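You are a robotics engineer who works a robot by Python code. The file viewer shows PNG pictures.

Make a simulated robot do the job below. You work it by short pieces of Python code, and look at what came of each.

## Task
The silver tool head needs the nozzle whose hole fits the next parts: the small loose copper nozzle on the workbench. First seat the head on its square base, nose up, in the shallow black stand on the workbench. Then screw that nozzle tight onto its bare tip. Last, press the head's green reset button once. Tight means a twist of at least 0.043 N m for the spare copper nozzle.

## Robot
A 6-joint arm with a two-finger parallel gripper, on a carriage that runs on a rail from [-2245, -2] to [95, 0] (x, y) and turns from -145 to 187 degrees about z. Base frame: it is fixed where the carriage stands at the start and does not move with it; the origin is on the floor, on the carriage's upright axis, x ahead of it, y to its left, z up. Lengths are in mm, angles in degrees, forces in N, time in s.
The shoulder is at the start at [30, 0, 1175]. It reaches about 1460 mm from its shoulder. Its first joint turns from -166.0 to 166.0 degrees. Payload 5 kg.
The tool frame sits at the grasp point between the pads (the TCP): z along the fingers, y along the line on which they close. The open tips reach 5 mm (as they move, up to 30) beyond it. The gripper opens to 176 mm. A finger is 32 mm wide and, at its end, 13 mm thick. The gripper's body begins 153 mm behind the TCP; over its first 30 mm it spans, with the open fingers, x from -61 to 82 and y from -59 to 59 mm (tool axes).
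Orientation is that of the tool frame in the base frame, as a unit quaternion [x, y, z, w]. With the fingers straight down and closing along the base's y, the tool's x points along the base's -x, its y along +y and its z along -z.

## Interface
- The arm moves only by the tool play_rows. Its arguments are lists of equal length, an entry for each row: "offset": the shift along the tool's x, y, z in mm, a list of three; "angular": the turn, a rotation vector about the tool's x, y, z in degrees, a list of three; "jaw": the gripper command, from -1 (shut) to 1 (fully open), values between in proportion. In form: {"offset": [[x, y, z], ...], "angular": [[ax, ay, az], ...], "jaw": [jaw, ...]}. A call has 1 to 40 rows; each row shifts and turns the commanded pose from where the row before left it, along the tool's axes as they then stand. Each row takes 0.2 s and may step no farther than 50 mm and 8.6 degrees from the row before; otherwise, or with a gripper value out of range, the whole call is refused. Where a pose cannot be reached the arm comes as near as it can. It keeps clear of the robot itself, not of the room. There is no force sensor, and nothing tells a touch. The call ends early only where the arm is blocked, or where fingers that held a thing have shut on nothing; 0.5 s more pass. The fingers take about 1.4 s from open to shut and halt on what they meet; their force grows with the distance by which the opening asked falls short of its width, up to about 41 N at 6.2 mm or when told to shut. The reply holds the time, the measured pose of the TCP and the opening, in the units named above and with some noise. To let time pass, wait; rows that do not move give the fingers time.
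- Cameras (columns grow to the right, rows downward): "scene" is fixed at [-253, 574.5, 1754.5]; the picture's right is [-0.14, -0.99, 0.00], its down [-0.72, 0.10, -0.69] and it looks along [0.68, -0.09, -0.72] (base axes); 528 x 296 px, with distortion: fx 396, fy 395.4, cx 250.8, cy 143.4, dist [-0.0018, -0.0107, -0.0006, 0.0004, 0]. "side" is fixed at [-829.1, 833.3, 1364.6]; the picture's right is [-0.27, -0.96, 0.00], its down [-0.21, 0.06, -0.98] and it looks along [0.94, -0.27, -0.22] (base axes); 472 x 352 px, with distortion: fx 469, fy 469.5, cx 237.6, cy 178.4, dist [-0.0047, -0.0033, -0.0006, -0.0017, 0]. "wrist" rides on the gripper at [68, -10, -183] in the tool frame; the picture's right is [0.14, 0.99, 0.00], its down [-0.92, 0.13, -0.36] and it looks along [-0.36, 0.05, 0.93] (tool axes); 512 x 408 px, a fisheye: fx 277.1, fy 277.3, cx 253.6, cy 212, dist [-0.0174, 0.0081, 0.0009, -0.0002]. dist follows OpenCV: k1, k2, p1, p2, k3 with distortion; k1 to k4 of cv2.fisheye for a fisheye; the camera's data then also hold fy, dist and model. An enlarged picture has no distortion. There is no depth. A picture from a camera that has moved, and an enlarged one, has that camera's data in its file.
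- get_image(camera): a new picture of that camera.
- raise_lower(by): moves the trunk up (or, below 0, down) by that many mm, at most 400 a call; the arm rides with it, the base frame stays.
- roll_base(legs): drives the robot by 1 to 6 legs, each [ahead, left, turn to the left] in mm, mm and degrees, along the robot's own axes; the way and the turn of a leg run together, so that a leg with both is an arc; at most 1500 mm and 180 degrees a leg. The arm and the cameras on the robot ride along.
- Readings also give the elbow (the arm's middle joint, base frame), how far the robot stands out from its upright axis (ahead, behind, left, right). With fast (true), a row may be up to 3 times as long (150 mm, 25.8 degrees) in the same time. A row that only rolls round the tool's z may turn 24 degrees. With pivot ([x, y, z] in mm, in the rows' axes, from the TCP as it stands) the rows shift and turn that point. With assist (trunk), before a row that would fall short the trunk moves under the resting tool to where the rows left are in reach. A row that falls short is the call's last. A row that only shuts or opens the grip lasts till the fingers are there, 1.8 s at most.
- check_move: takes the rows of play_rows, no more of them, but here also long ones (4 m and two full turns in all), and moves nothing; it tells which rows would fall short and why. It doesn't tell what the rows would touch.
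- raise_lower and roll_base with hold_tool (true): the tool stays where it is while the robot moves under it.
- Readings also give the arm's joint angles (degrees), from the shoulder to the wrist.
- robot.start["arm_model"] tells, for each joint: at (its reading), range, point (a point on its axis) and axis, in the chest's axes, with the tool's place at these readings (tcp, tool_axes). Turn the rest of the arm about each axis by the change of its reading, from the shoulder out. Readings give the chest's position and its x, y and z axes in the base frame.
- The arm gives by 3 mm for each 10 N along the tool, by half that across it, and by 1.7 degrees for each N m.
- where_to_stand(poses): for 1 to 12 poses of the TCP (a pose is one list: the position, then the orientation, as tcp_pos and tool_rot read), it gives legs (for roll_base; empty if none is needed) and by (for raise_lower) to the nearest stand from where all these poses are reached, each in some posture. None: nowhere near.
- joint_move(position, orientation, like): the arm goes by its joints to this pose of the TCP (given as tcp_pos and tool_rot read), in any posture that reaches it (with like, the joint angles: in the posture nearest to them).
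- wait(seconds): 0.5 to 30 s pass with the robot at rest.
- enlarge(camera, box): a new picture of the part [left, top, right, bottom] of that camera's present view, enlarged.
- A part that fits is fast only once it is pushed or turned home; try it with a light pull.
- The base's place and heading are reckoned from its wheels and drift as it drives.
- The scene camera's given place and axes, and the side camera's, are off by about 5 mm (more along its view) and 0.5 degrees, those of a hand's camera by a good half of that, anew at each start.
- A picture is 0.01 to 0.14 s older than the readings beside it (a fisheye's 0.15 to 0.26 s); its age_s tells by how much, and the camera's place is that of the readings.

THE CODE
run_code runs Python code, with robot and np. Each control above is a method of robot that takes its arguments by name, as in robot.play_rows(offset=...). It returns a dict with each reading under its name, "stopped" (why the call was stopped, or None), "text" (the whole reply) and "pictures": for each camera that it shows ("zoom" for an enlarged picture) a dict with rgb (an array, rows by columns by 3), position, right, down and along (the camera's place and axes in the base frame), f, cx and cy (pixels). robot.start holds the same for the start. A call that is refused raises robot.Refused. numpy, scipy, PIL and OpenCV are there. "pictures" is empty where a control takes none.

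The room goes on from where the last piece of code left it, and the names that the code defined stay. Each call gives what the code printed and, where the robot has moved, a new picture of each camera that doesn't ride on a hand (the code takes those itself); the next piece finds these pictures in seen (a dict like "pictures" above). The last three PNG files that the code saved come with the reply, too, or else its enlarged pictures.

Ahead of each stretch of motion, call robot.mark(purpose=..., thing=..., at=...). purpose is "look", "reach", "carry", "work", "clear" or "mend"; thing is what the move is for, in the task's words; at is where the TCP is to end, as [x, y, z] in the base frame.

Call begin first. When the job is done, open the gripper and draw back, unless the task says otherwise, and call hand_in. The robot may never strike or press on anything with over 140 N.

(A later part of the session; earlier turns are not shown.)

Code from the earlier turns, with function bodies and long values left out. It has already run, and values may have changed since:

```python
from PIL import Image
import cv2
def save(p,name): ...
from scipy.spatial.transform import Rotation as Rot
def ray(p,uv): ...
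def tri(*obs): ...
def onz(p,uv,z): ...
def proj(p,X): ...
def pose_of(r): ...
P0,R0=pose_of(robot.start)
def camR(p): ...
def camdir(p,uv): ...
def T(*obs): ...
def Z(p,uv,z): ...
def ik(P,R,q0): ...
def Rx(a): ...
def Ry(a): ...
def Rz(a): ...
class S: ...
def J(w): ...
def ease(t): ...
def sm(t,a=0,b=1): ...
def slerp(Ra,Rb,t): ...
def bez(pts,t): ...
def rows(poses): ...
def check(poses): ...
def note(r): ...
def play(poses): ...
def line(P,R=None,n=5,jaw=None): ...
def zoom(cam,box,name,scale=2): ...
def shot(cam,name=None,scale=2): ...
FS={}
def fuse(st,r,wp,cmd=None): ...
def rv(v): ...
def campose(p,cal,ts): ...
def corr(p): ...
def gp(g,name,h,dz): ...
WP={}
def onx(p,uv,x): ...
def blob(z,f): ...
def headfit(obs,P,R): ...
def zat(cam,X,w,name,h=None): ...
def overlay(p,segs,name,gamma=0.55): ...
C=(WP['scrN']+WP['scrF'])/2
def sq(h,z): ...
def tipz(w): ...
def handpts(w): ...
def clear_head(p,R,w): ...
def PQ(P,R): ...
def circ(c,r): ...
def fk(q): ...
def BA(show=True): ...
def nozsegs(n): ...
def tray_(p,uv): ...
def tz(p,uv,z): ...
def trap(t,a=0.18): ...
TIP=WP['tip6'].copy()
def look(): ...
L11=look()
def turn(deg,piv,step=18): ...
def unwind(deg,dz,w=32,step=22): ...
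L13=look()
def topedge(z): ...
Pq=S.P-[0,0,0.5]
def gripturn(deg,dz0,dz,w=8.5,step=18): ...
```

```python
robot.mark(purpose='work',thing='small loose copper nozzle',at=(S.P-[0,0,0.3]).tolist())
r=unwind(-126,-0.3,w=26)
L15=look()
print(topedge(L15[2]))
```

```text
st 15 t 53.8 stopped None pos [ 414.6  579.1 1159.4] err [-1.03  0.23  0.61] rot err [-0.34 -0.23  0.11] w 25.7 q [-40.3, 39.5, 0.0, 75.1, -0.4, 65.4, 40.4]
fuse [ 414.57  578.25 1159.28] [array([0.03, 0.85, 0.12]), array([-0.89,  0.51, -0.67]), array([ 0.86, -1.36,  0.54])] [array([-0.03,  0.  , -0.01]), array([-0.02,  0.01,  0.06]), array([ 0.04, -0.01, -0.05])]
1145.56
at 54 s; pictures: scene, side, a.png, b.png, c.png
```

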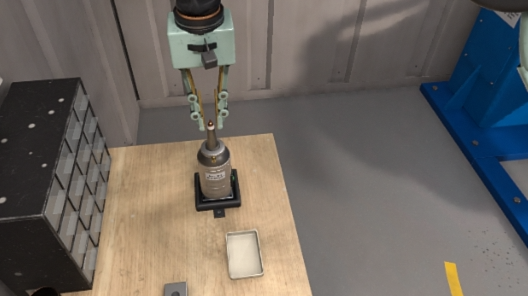

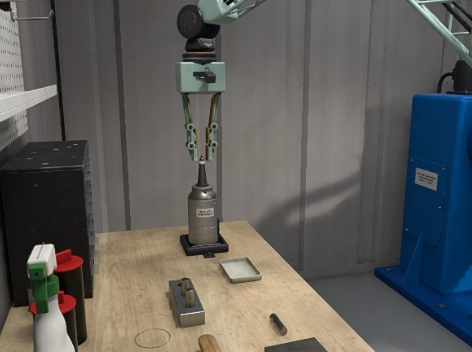

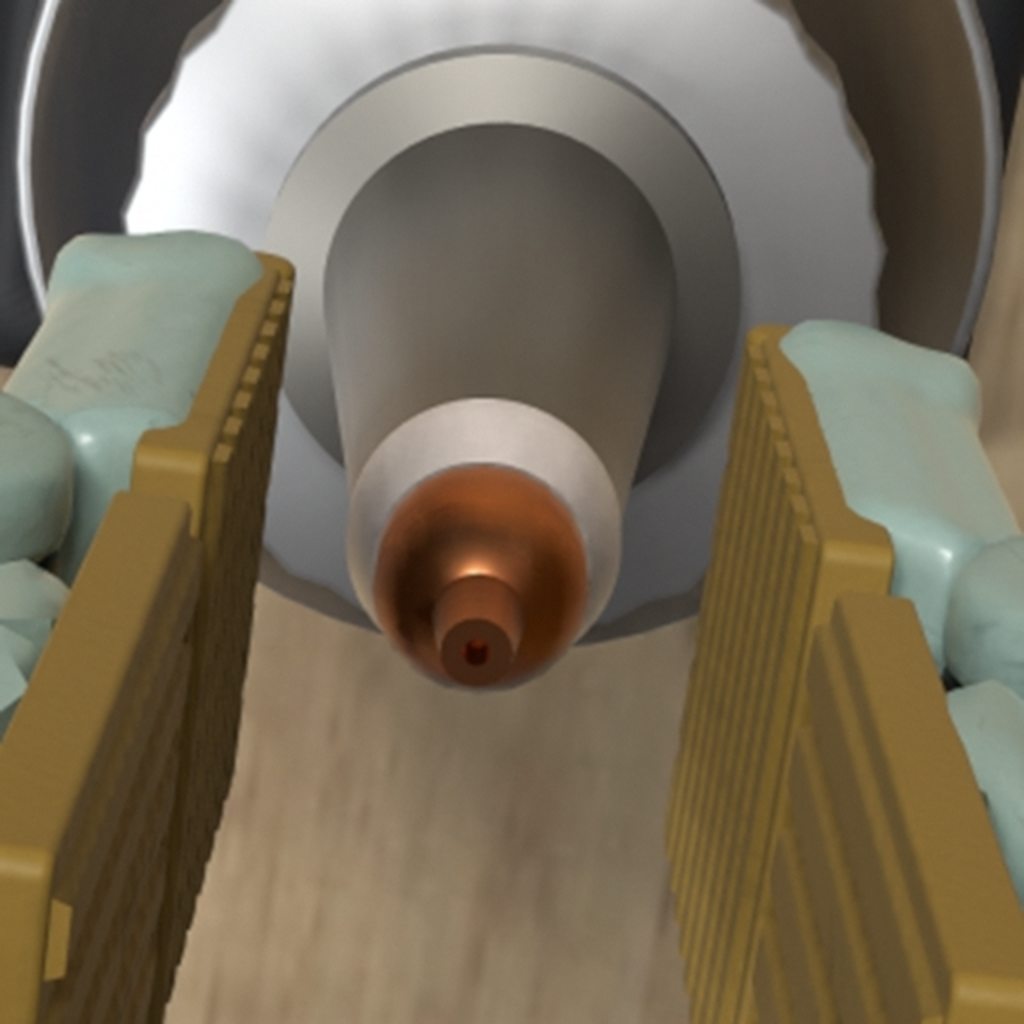

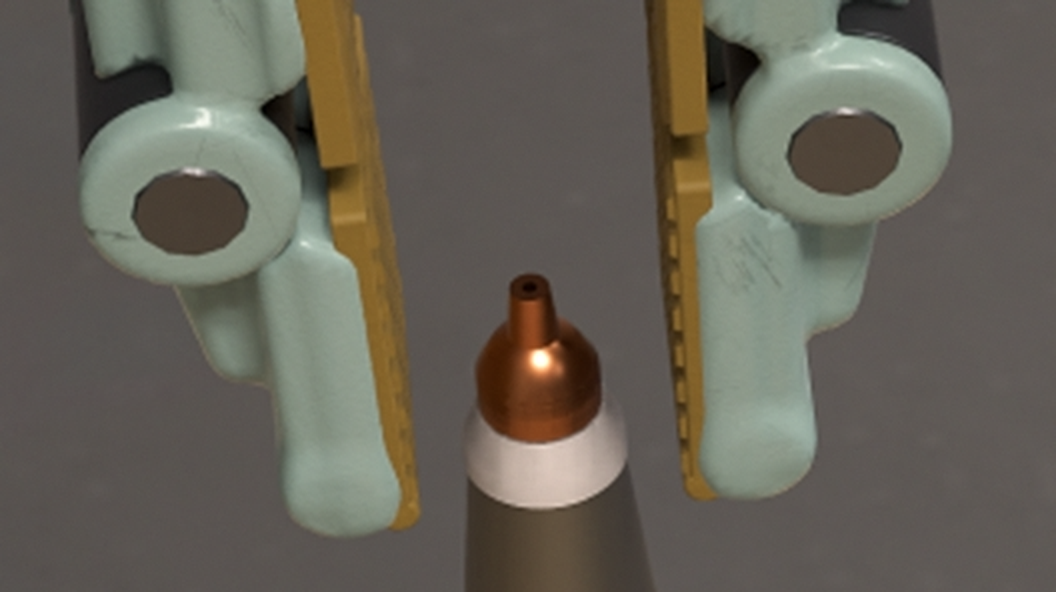

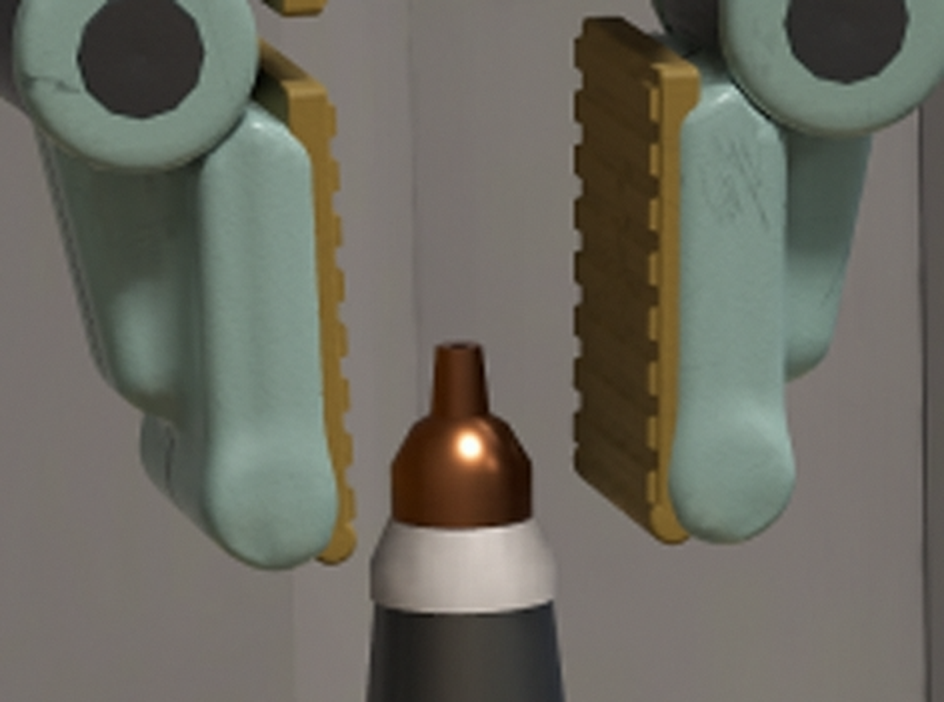

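```python
print('now',onx(L15[2],(275,571),414.6-15.5),onx(L15[2],(727,544),414.6-15.5),onx(L15[2],(336,564),414.6-15.9),onx(L15[2],(672,545),414.6-15.9))
print('st11',onx(L11[2],(345,520),415.8-15.5),onx(L11[2],(642,503),415.8-15.5),onx(L11[2],(411,513),415.8-15.9),onx(L11[2],(584,505),415.8-15.9))
print('collar top',onx(L15[2],(391,468),414.2),onx(L15[2],(531,462),416.6),'noz in tool',tz(L15[0],(476,651),13.8))
print(T((L15[1],(191,213)),(L15[2],(141,57))),T((L15[1],(844,152)),(L15[2],(846,20))))
d1=zat('scene',WP['btn6']+[0,0,10],50,'a.png')
```

```text
now [ 399.1   598.25 1129.62] [ 399.1   558.27 1129.87] [ 398.7   592.96 1130.03] [ 398.7   563.25 1130.11]
st11 [ 400.3   591.78 1133.55] [ 400.3   565.51 1133.66] [ 399.9   586.04 1133.93] [ 399.9   570.75 1133.83]
collar top [ 414.2   584.89 1135.33] [ 416.6   571.9  1134.77] noz in tool [-1.23  0.07 13.8 ]
(array([ 397.16,  609.29, 1175.25]), [0.0, 0.0]) (array([ 397.27,  547.51, 1175.75]), [0.1, 0.1])
at 54 s; pictures: a.png
```

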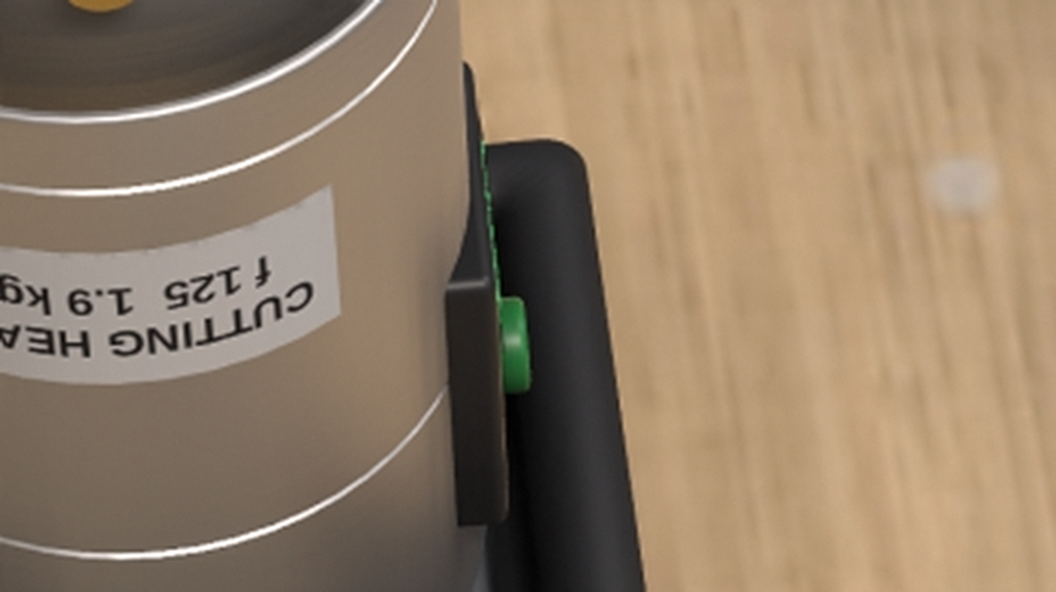

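```python
Pq=S.P+[1.1,0.05,0.2]
robot.mark(purpose='work',thing='small loose copper nozzle',at=Pq.tolist())
r=play([(Pq,S.R,J(7.5)),(Pq,S.R,J(7.5)),(Pq,S.R,J(7.5))])
L16=look()
```

```text
st 16 t 54.4 stopped None pos [ 415.5  577.8 1158.8] err [-1.23 -1.12 -0.19] rot err [-0.34 -0.11  0.11] w 12.3 q [-40.3, 39.7, 0.0, 74.7, -0.3, 65.7, 40.3]
fuse [ 415.43  578.99 1159.08] [array([ 0.07, -1.19, -0.28]), array([-0.96,  1.85, -0.45]), array([ 0.89, -0.67,  0.73])] [array([-0.03, -0.02, -0.04]), array([-0.01,  0.03,  0.07]), array([ 0.04, -0.01, -0.03])]
at 54 s; pictures: scene, side, a.png, b.png, c.png
```

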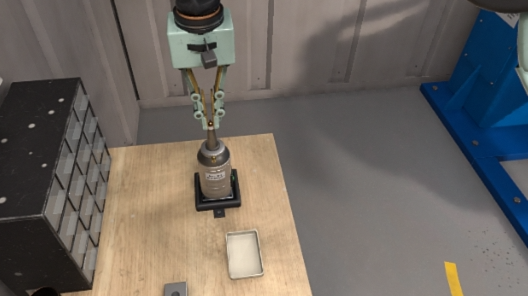

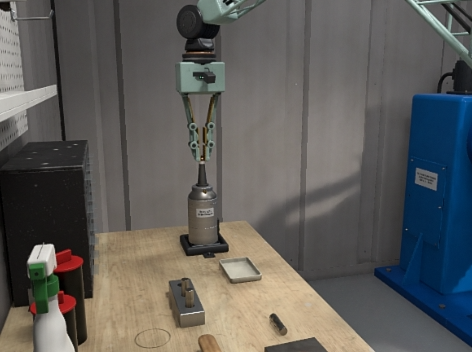

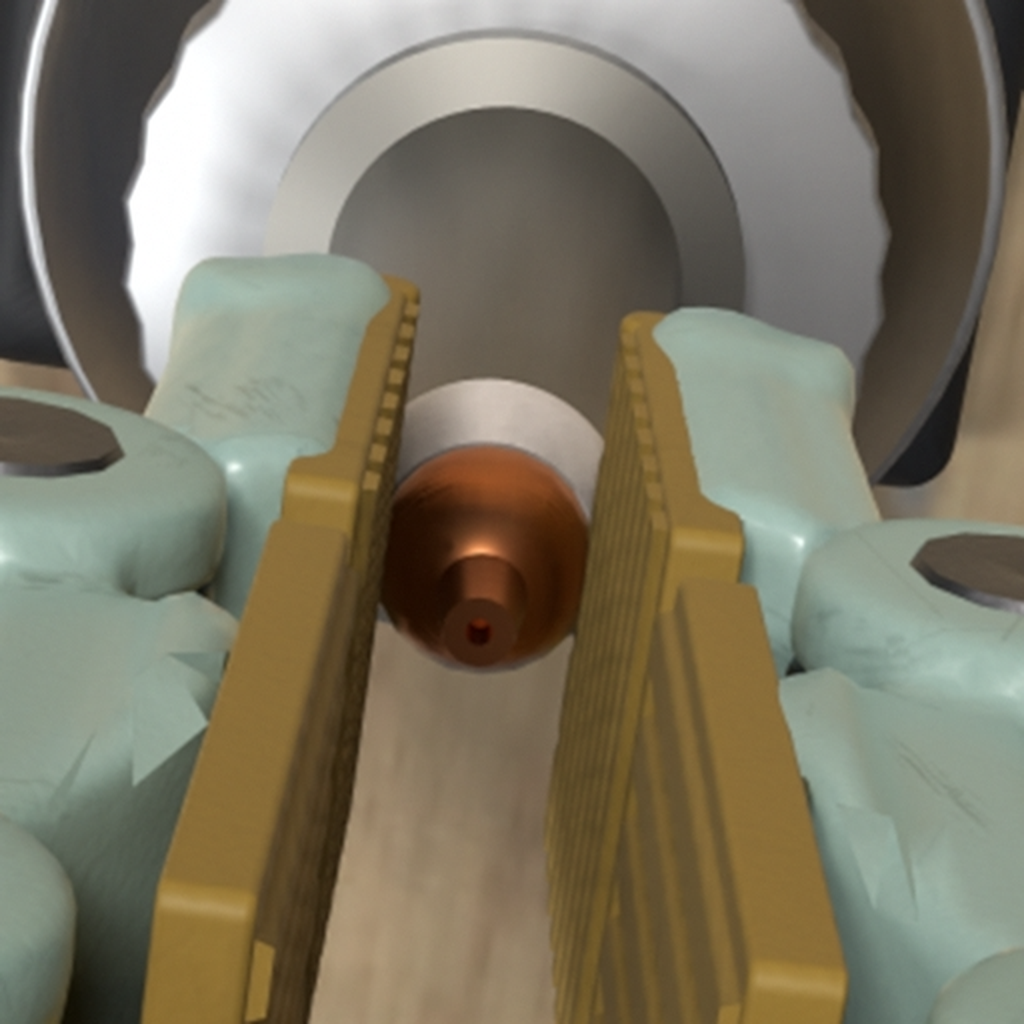

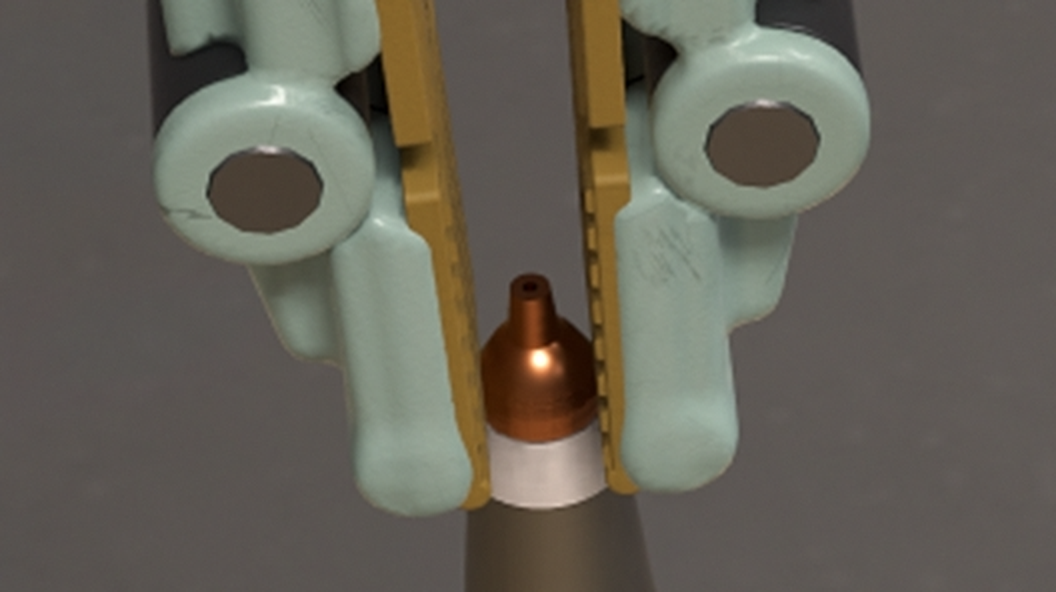

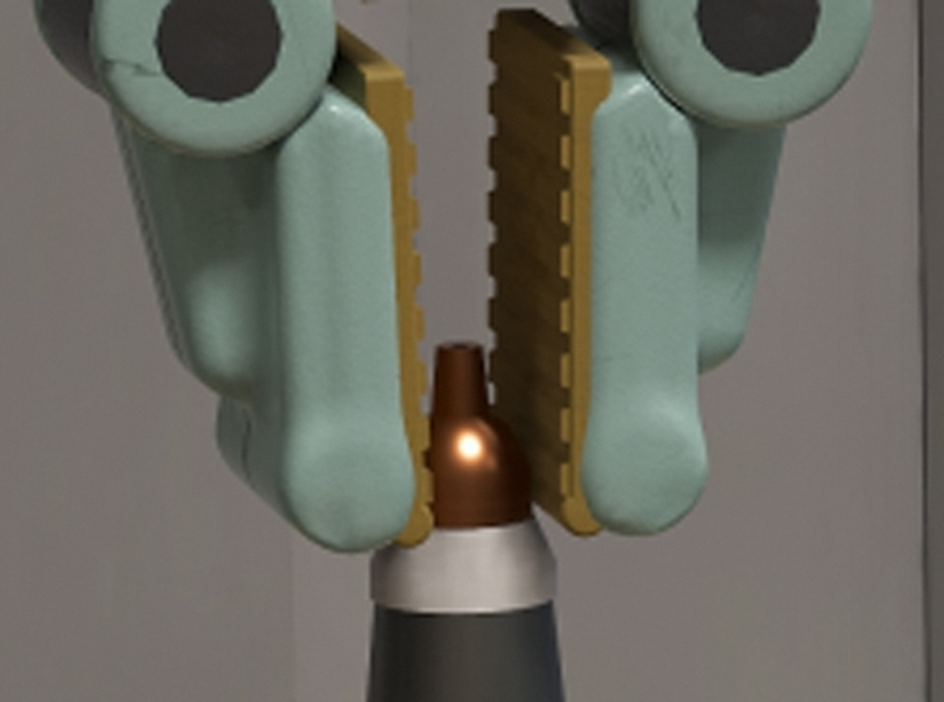

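```python
wa=shot('wrist'); ba=zat('scene',C+[-30,0,1000],110,'d.png')
robot.mark(purpose='work',thing='small loose copper nozzle',at=S.P.tolist())
r=turn(50,[0,0,0],step=8)
wb=shot('wrist'); bb=zat('scene',C+[-30,0,1000],110,'d.png')
L17=look()
for k in (10,11,12,13,14,15,16,17): print(k,Rot.from_matrix(FS[k][1]@R0.T).as_euler('zyx',degrees=True))
```

```text
st 17 t 56.5 stopped None pos [ 415.4  577.4 1159. ] err [-1.33 -1.52  0.01] rot err [0.  0.  0.2] w 12.0 q [-40.2, 39.6, 0.0, 74.9, 0.1, 65.5, 90.1]
fuse [ 415.66  578.34 1158.84] [array([-0.26, -0.94,  0.16]), array([ 0.34,  0.85, -1.13]), array([-0.08,  0.09,  0.97])] [array([ 0.01, -0.04,  0.1 ]), array([-0.08,  0.02, -0.06]), array([ 0.08,  0.01, -0.04])]
10 [-179.96   -0.14   -0.04]
11 [179.94  -0.21   0.03]
12 [-124.96   -0.23   -0.04]
13 [-152.63   -0.07   -0.09]
14 [-126.01   -0.06    0.18]
15 [ 0.12 -0.23 -0.32]
16 [ 0.16 -0.1  -0.31]
17 [-49.9    0.04  -0.01]
at 56 s; pictures: scene, side, a.png, b.png, c.png
```

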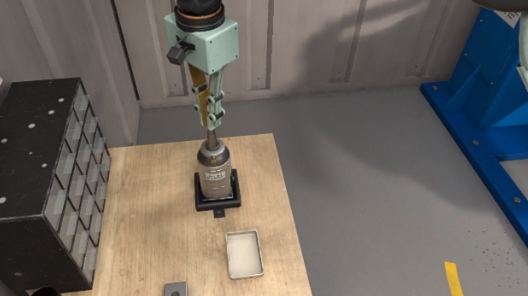

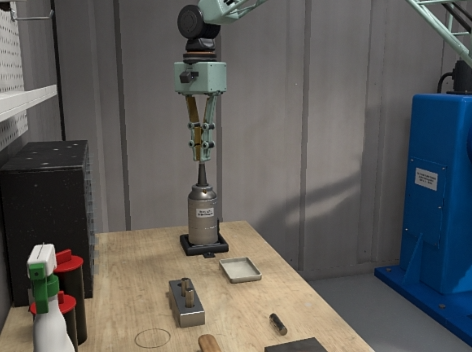

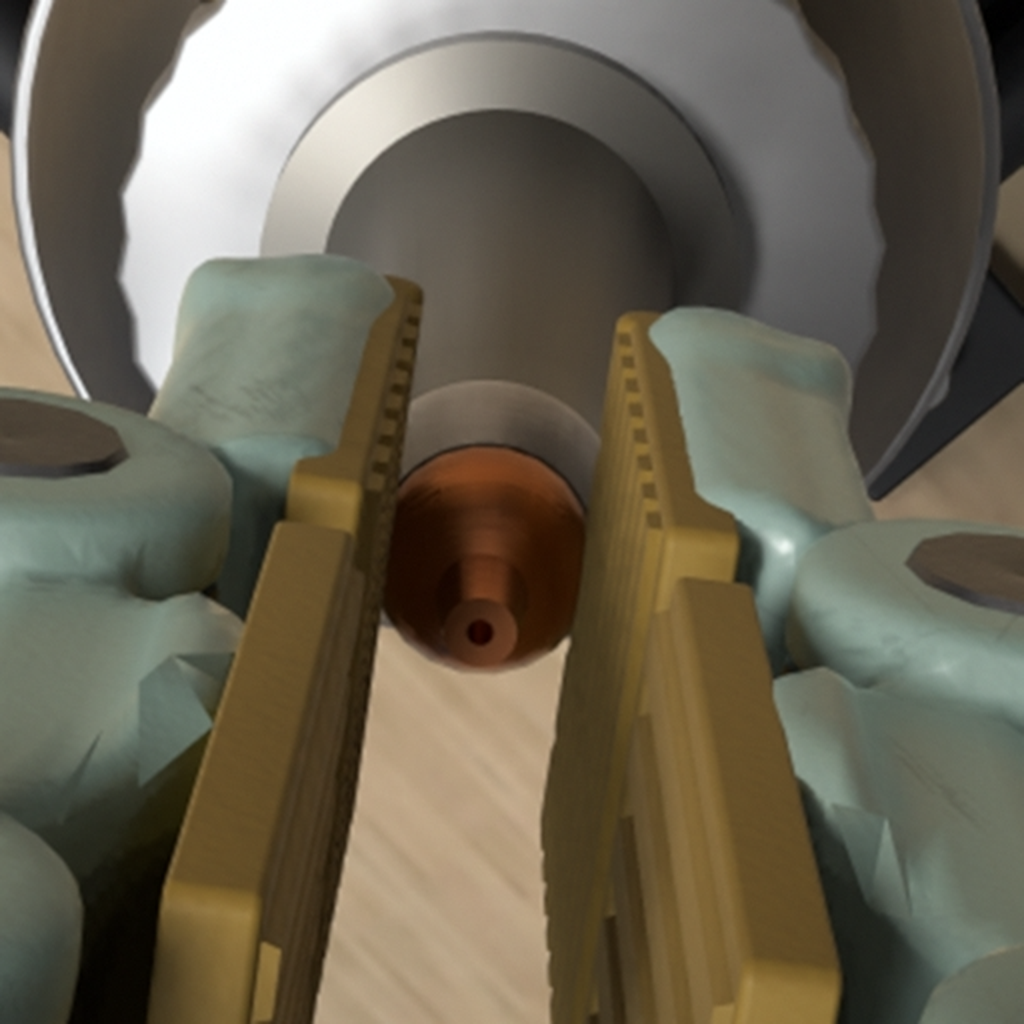

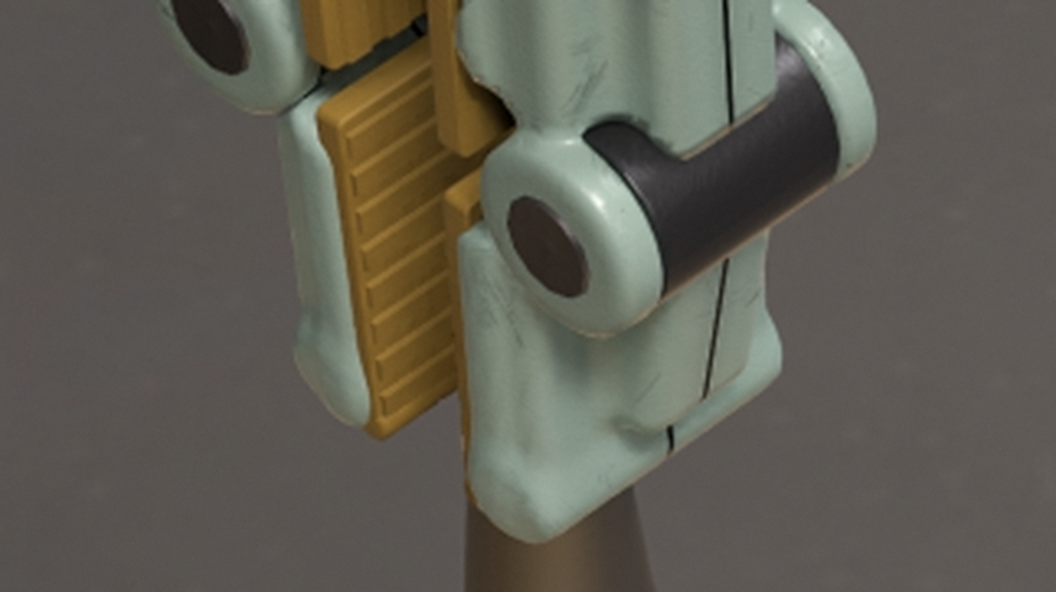

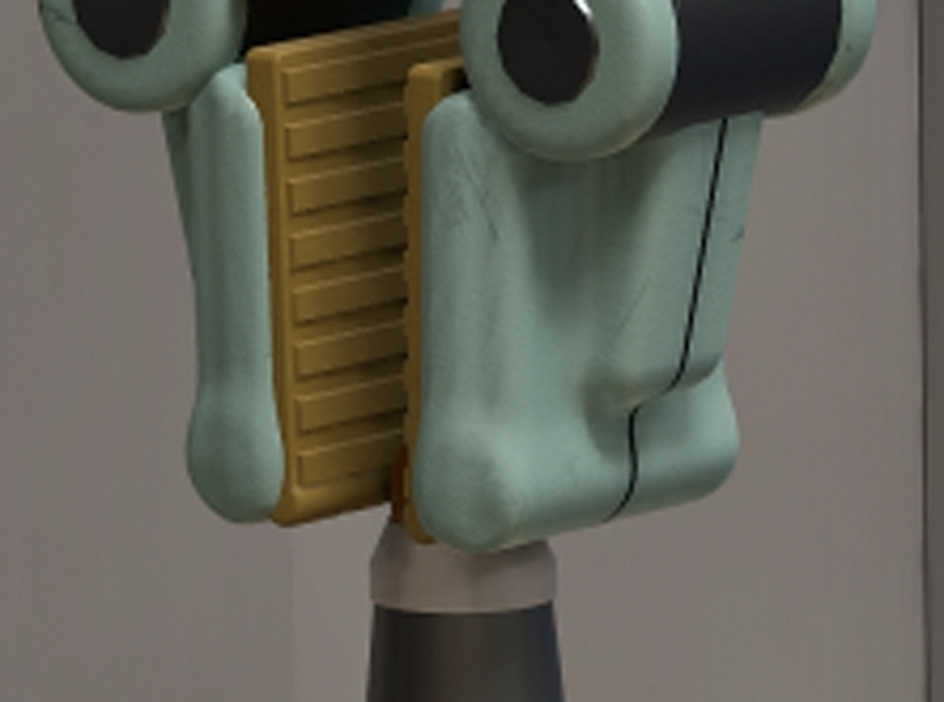

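```python
def shift(a,b,box):
    l,t,r_,bt=box; A_=cv2.cvtColor(a['rgb'],cv2.COLOR_RGB2GRAY)[t:bt,l:r_].astype(np.float32); B_=cv2.cvtColor(b['rgb'],cv2.COLOR_RGB2GRAY)[t:bt,l:r_].astype(np.float32)
    w=np.eye(2,3,dtype=np.float32); cv2.findTransformECC(A_,B_,w,cv2.MOTION_TRANSLATION); return w[:,2]
u,v=(proj(corr(ba),C+[-40,0,990])[0]/2).astype(int); print('label shift px',shift(ba,bb,(u-40,v-20,u+40,v+20)))
def crop(z,c,h=62,k=5):
    a=z['rgb'][c[1]-h:c[1]+h,c[0]-h:c[0]+h]; a=cv2.resize(a,None,fx=k,fy=k,interpolation=cv2.INTER_CUBIC); return (255*(a/255.)**0.6).astype(np.uint8)
robot.mark(purpose='work',thing='small loose copper nozzle',at=(S.P+[0,0,1.8]).tolist())
r=play(line(S.P+[0,0,1.8],n=2))
L18=look()
print('finger shift mm',shift(L17[2],L18[2],(80,100,380,255))/5.65,'white tip',shift(L17[2],L18[2],(170,282,300,340))/5.65)
Image.fromarray(np.hstack([crop(L16[0],(242,280)),crop(L17[0],(242,280))])).save('b.png')
```

```text
label shift px [-0.06 -0.01]
st 18 t 57.4 stopped None pos [ 416.8  578.2 1159.8] err [ 0.07 -0.72 -0.99] rot err [-0.16  0.2  -0.05] w 12.0 q [-40.2, 39.8, 0.0, 74.5, 0.0, 65.9, 90.2]
fuse [ 416.67  578.79 1159.93] [array([ 0.13, -0.59, -0.13]), array([-0.16,  0.69,  0.25]), array([ 0.03, -0.1 , -0.13])] [array([ 0.03,  0.03, -0.04]), array([-0.1 ,  0.  ,  0.01]), array([ 0.07, -0.03,  0.02])]
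finger shift mm [-0.56 -0.33] white tip [-0.44 -0.3 ]
at 57 s; pictures: scene, side, a.png, c.png, b.png
```

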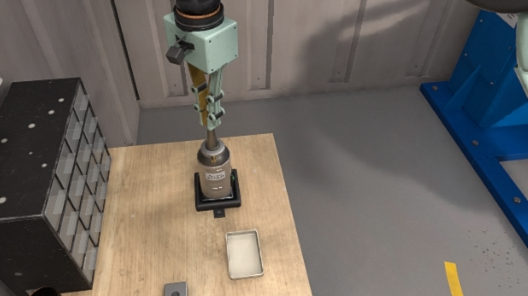

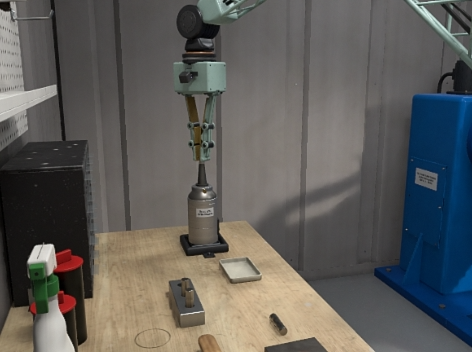

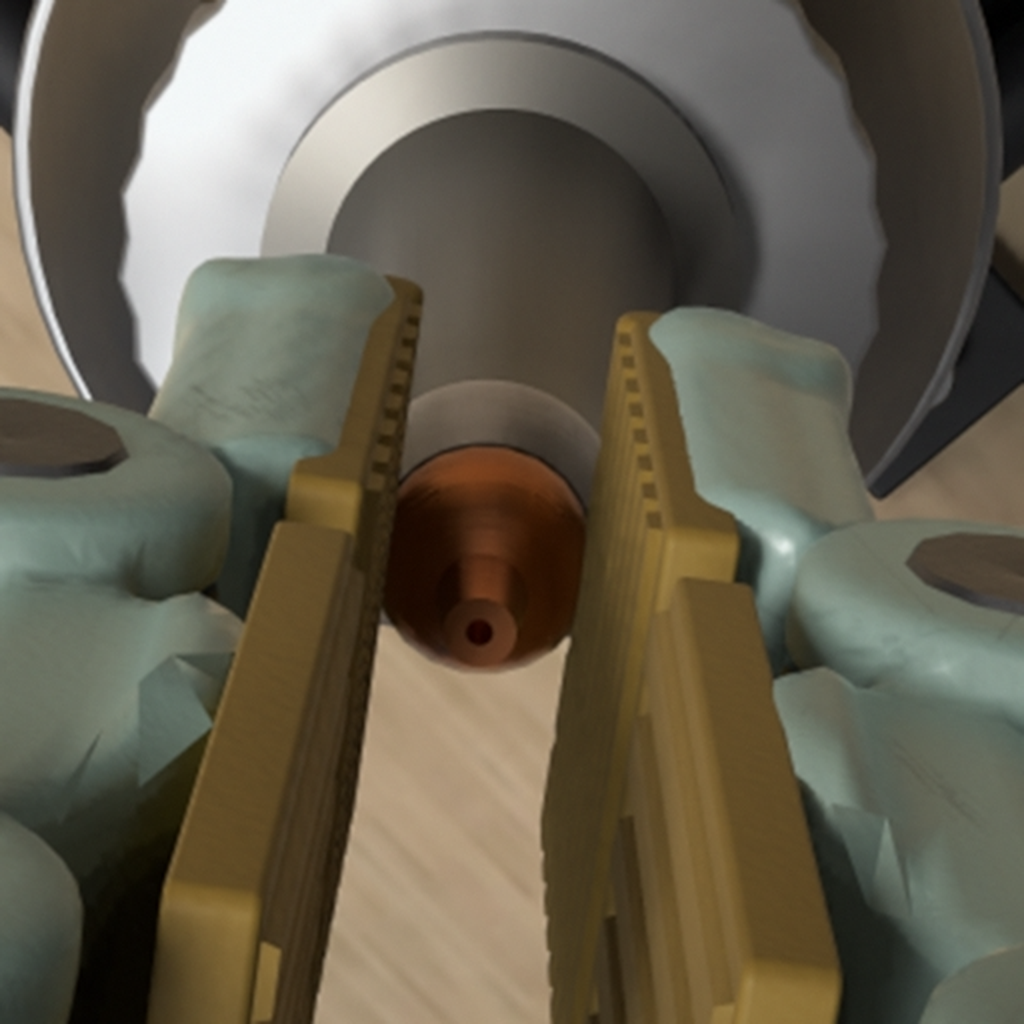

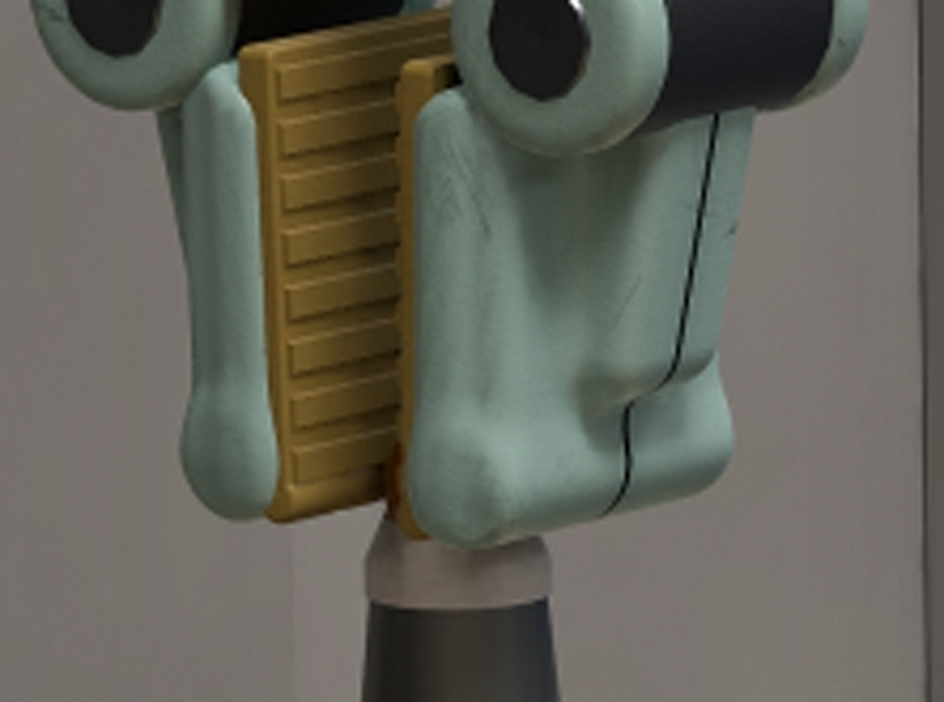

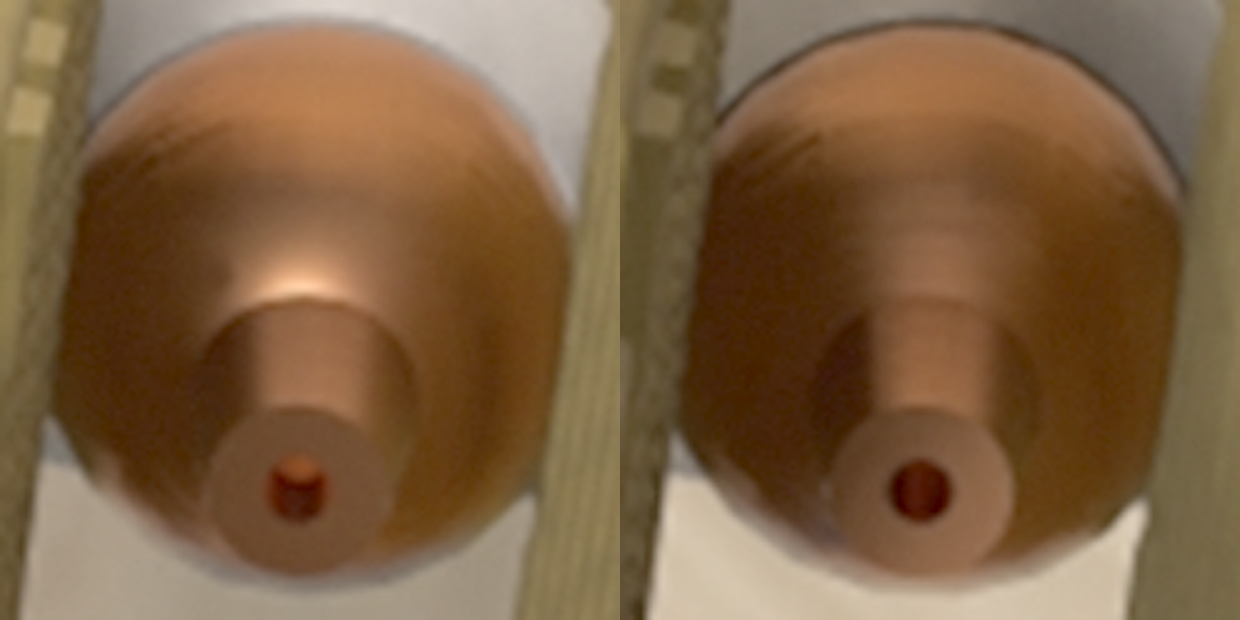

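```python
robot.mark(purpose='clear',thing='small loose copper nozzle',at=S.P.tolist())
r=play([(S.P,S.R,J(42))])
L19=look()
print([topedge(z) for z in (L11[2],L13[2],L15[2],L16[2],L19[2])])
print('nozzle shift',shift(L15[2],L19[2],(212,165,250,235))/5.65,'white tip',shift(L15[2],L19[2],(170,292,300,340))/5.65)
```

```text
st 19 t 58.3 stopped None pos [ 416.5  578.8 1161.7] err [-0.23 -0.12  0.91] rot err [-0.1   0.05 -0.05] w 42.1 q [-40.2, 39.7, 0.0, 74.4, 0.0, 66.1, 90.3]
fuse [ 416.45  578.86 1161.19] [array([ 0.05, -0.06,  0.51]), array([-0.08,  0.42, -1.46]), array([ 0.02, -0.36,  0.96])] [array([ 0.03, -0.06,  0.  ]), array([-0.04,  0.01,  0.03]), array([ 0.01,  0.04, -0.04])]
[1147.03, 1146.21, 1145.56, 1145.54, 1145.53]
nozzle shift [-0.09 -0.22] white tip [-0.06 -0.06]
at 58 s; pictures: scene, side, a.png, b.png, c.png
```

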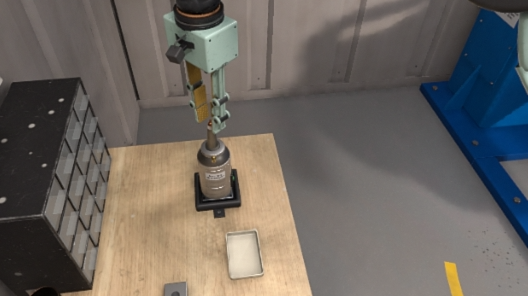

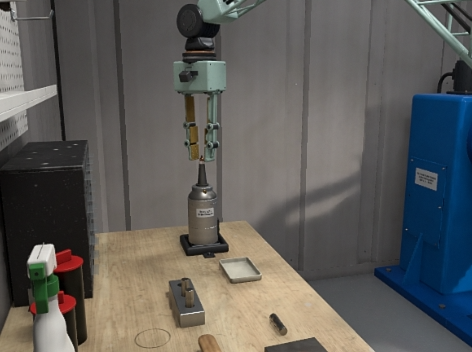

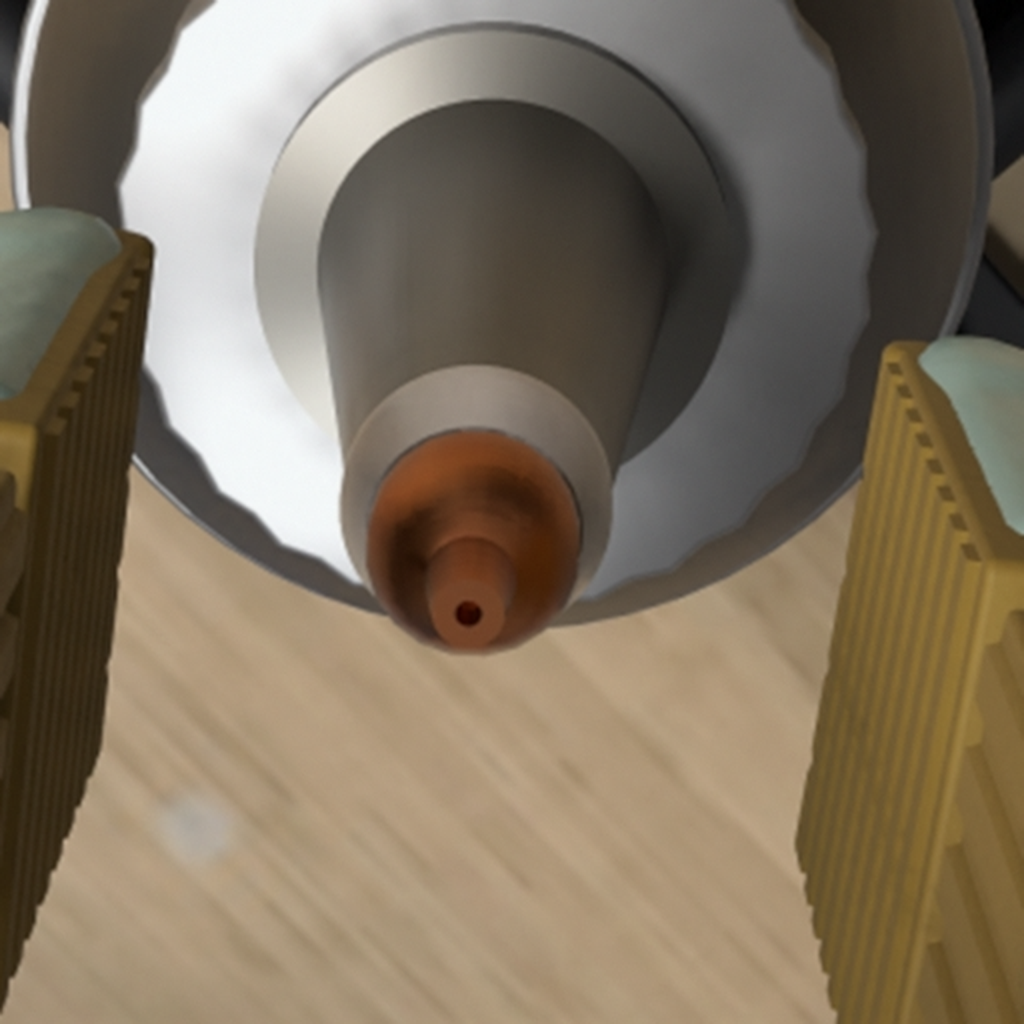

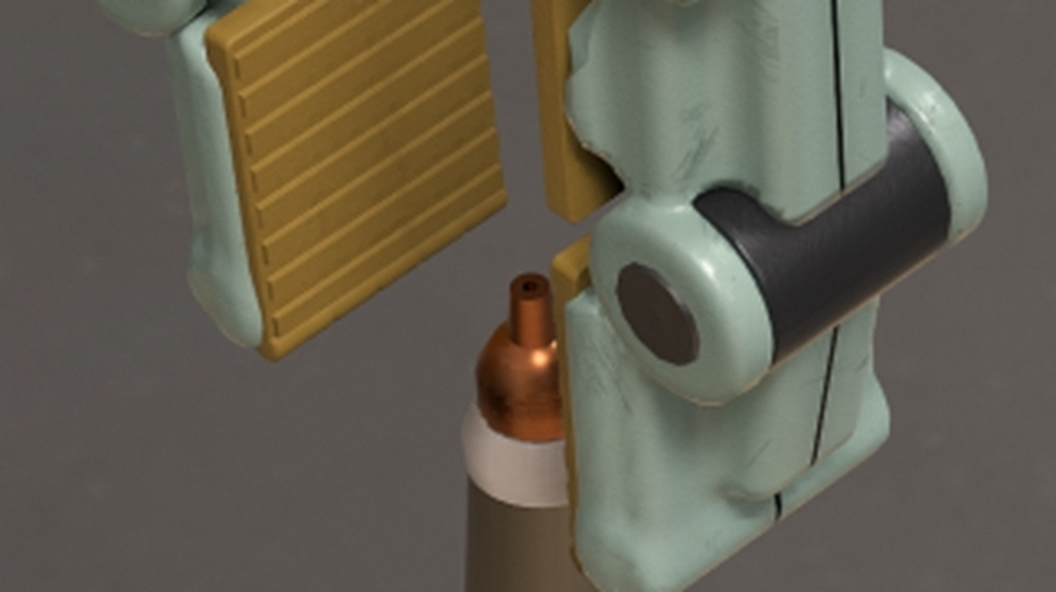

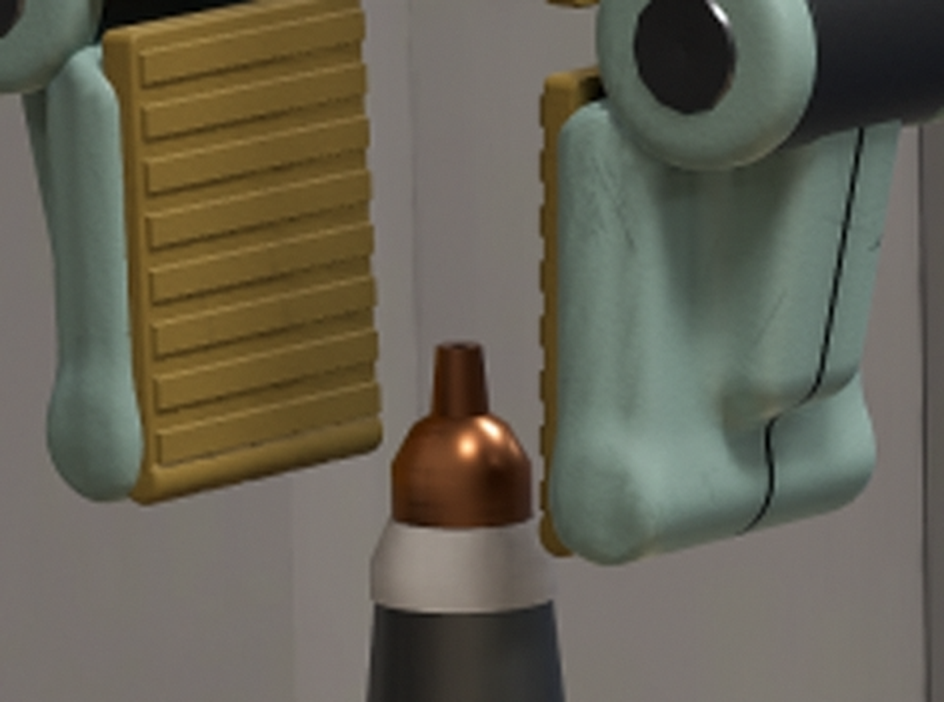

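```python
B=WP['btn6'].copy(); B[2]=931.0
Rb=Rx(60)@R0; tipc=np.array([0,6.9,20.9])
Pb=B-[0,5.6,0]-Rb@tipc     # first touch
Pa=Pb-[0,10,0]; print(Pb)
P_,R_=S.P.copy(),S.R.copy()
ctrl=[P_,P_+[0,0,55],P_+[0,-90,60],Pa+[0,-25,190],Pa+[0,-30,10],Pa]
path=[(bez(ctrl,ease(t)),slerp(R_,Rb,sm(t,0.15,0.92)),J(42) if t<0.33 else -1) for t in np.linspace(0,1,22)[1:]]
q=S.last['joint angles']
def clear2(p,R,w):
    X=handpts(w)@R.T+p; rr=np.linalg.norm(X[:,:2]-TIP[:2],axis=1)
    return round(float(np.min([np.hypot(np.maximum(rr-a,0),np.maximum(X[:,2]-zt,0)) for a,zt in ((47,967),(41,1035),(28,1060),(11,1131),(6.3,1146))])),1),round(float(X[:,2].min()))
for i,(p,R,j) in enumerate(path): q=ik(p,R,q); print(p,q,clear2(p,R,42 if i<11 else 0))
check(path+[(Pb+[0,8,0],Rb,-1)])
```

```text
[414.89 504.12 935.47]
[ 416.73  578.89 1162.31] [-40.21  39.63   0.    74.51   0.    65.86  90.21] (9.1, 1133)
[ 416.73  578.49 1166.64] [-40.19  39.48   0.    74.27   0.    66.26  90.19] (11.2, 1138)
[ 416.73  576.9  1173.12] [-40.11  39.19   0.    74.03   0.    66.79  90.11] (14.8, 1144)
[ 416.72  573.12 1180.59] [-39.85  38.5    0.    74.44   0.23  66.62  89.4 ] (14.3, 1151)
[ 416.7   566.37 1187.5 ] [-39.22  37.07   0.    76.39   1.11  64.54  87.12] (17.1, 1157)
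[ 416.64  556.43 1191.94] [-38.18  35.12   0.    79.74   2.8   60.72  83.19] (19.6, 1160)
[ 416.54  543.78 1191.88] [-36.7   32.96   0.    84.2    5.6   55.42  77.34] (21.3, 1157)
[ 416.39  529.49 1185.53] [-34.8   30.98   0.    89.43  10.11  49.07  69.07] (20.2, 1149)
[ 416.18  514.99 1171.64] [-32.52  29.58   0.    95.03  17.25  42.29  57.45] (18.2, 1132)
[ 415.94  501.71 1149.95] [-29.96  29.15   0.   100.55  28.33  36.1   41.23] (21.9, 1108)
[ 415.68  490.78 1121.36] [-27.28  29.94   0.   105.57  44.13  32.    19.65] (27.2, 1078)
[ 415.44  482.88 1087.95] [-24.66  32.02   0.   109.66  62.34  31.41  -4.87] (41.1, 1058)
[ 415.24  478.21 1052.71] [-22.27  35.18   0.   112.54  77.77  34.34 -26.91] (30.5, 1023)
[ 415.08  476.53 1018.93] [-20.26  38.98   0.   114.11  87.72  39.25 -43.41] (31.3, 990)
[414.98 477.34 989.6 ] [-18.69  42.84   0.   114.53  93.03  44.56 -54.8 ] (30.4, 961)
[414.93 479.96 966.75] [-17.58  46.28   0.   114.13  95.44  49.29 -62.37] (23.2, 938)
[414.9  483.62 951.05] [-16.89  48.96   0.   113.36  96.31  53.   -67.2 ] (19.2, 922)
[414.89 487.53 941.82] [-16.57  50.74   0.   112.59  96.53  55.48 -69.99] (15.2, 912)
[414.89 490.96 937.4 ] [-16.54  51.61   0.   112.11  96.64  56.63 -71.19] (11.7, 908)
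[414.89 493.29 935.81] [-16.7   51.8    0.   111.97  96.83  56.66 -71.31] (9.4, 906)
[414.89 494.12 935.47] [-16.77  51.84   0.   111.94  96.89  56.64 -71.31] (8.5, 906)
rows 22 max step 35.6 7.1
every row is in reach
at 58 s; pictures: scene, side
```

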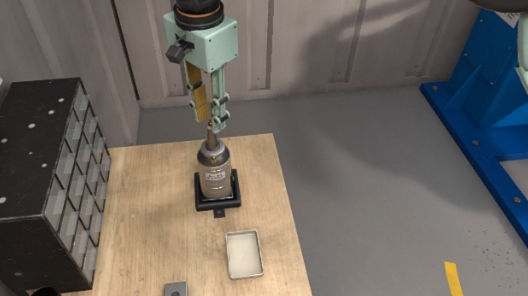

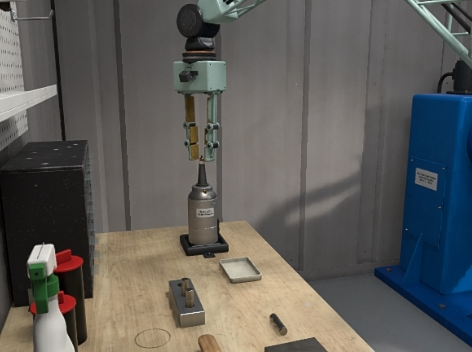

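```python
Pa=Pb-[0,8,0]
ctrl=[P_,P_+[0,0,58],P_+[0,-100,65],Pa+[0,-45,195],Pa+[0,-32,10],Pa]
path=[(bez(ctrl,ease(t)),slerp(R_,Rb,sm(t,0.15,0.92)),J(42) if t<0.33 else -1) for t in np.linspace(0,1,22)[1:]]
robot.mark(purpose='reach',thing='green reset button',at=Pb.tolist())
r=play(path); w20=shot('wrist'); fuse(S.n,r,w20)
def lookb(): return zat('wrist',B+[0,-8,8],96,'a.png'),zat('scene',B+[0,-10,0],46,'b.png'),zat('side',B+[0,-10,0],32,'c.png')
B20=lookb()
```

```text
st 20 t 63.0 stopped None pos [414.8 496.7 936.1] err [-0.09  0.58  0.63] rot err [-0.25 -0.   -0.  ] w 0.0 q [-16.8, 51.7, 0.0, 111.8, 96.8, 56.5, -71.1]
fuse [415.23 496.19 936.47] [array([-0.43,  0.51, -0.37]), array([-0.72,  1.03, -0.35]), array([ 1.15, -1.54,  0.73])] [array([-0.12,  0.06, -0.06]), array([ 0.06, -0.01,  0.15]), array([ 0.06, -0.05, -0.09])]
at 63 s; pictures: scene, side, a.png, b.png, c.png
```

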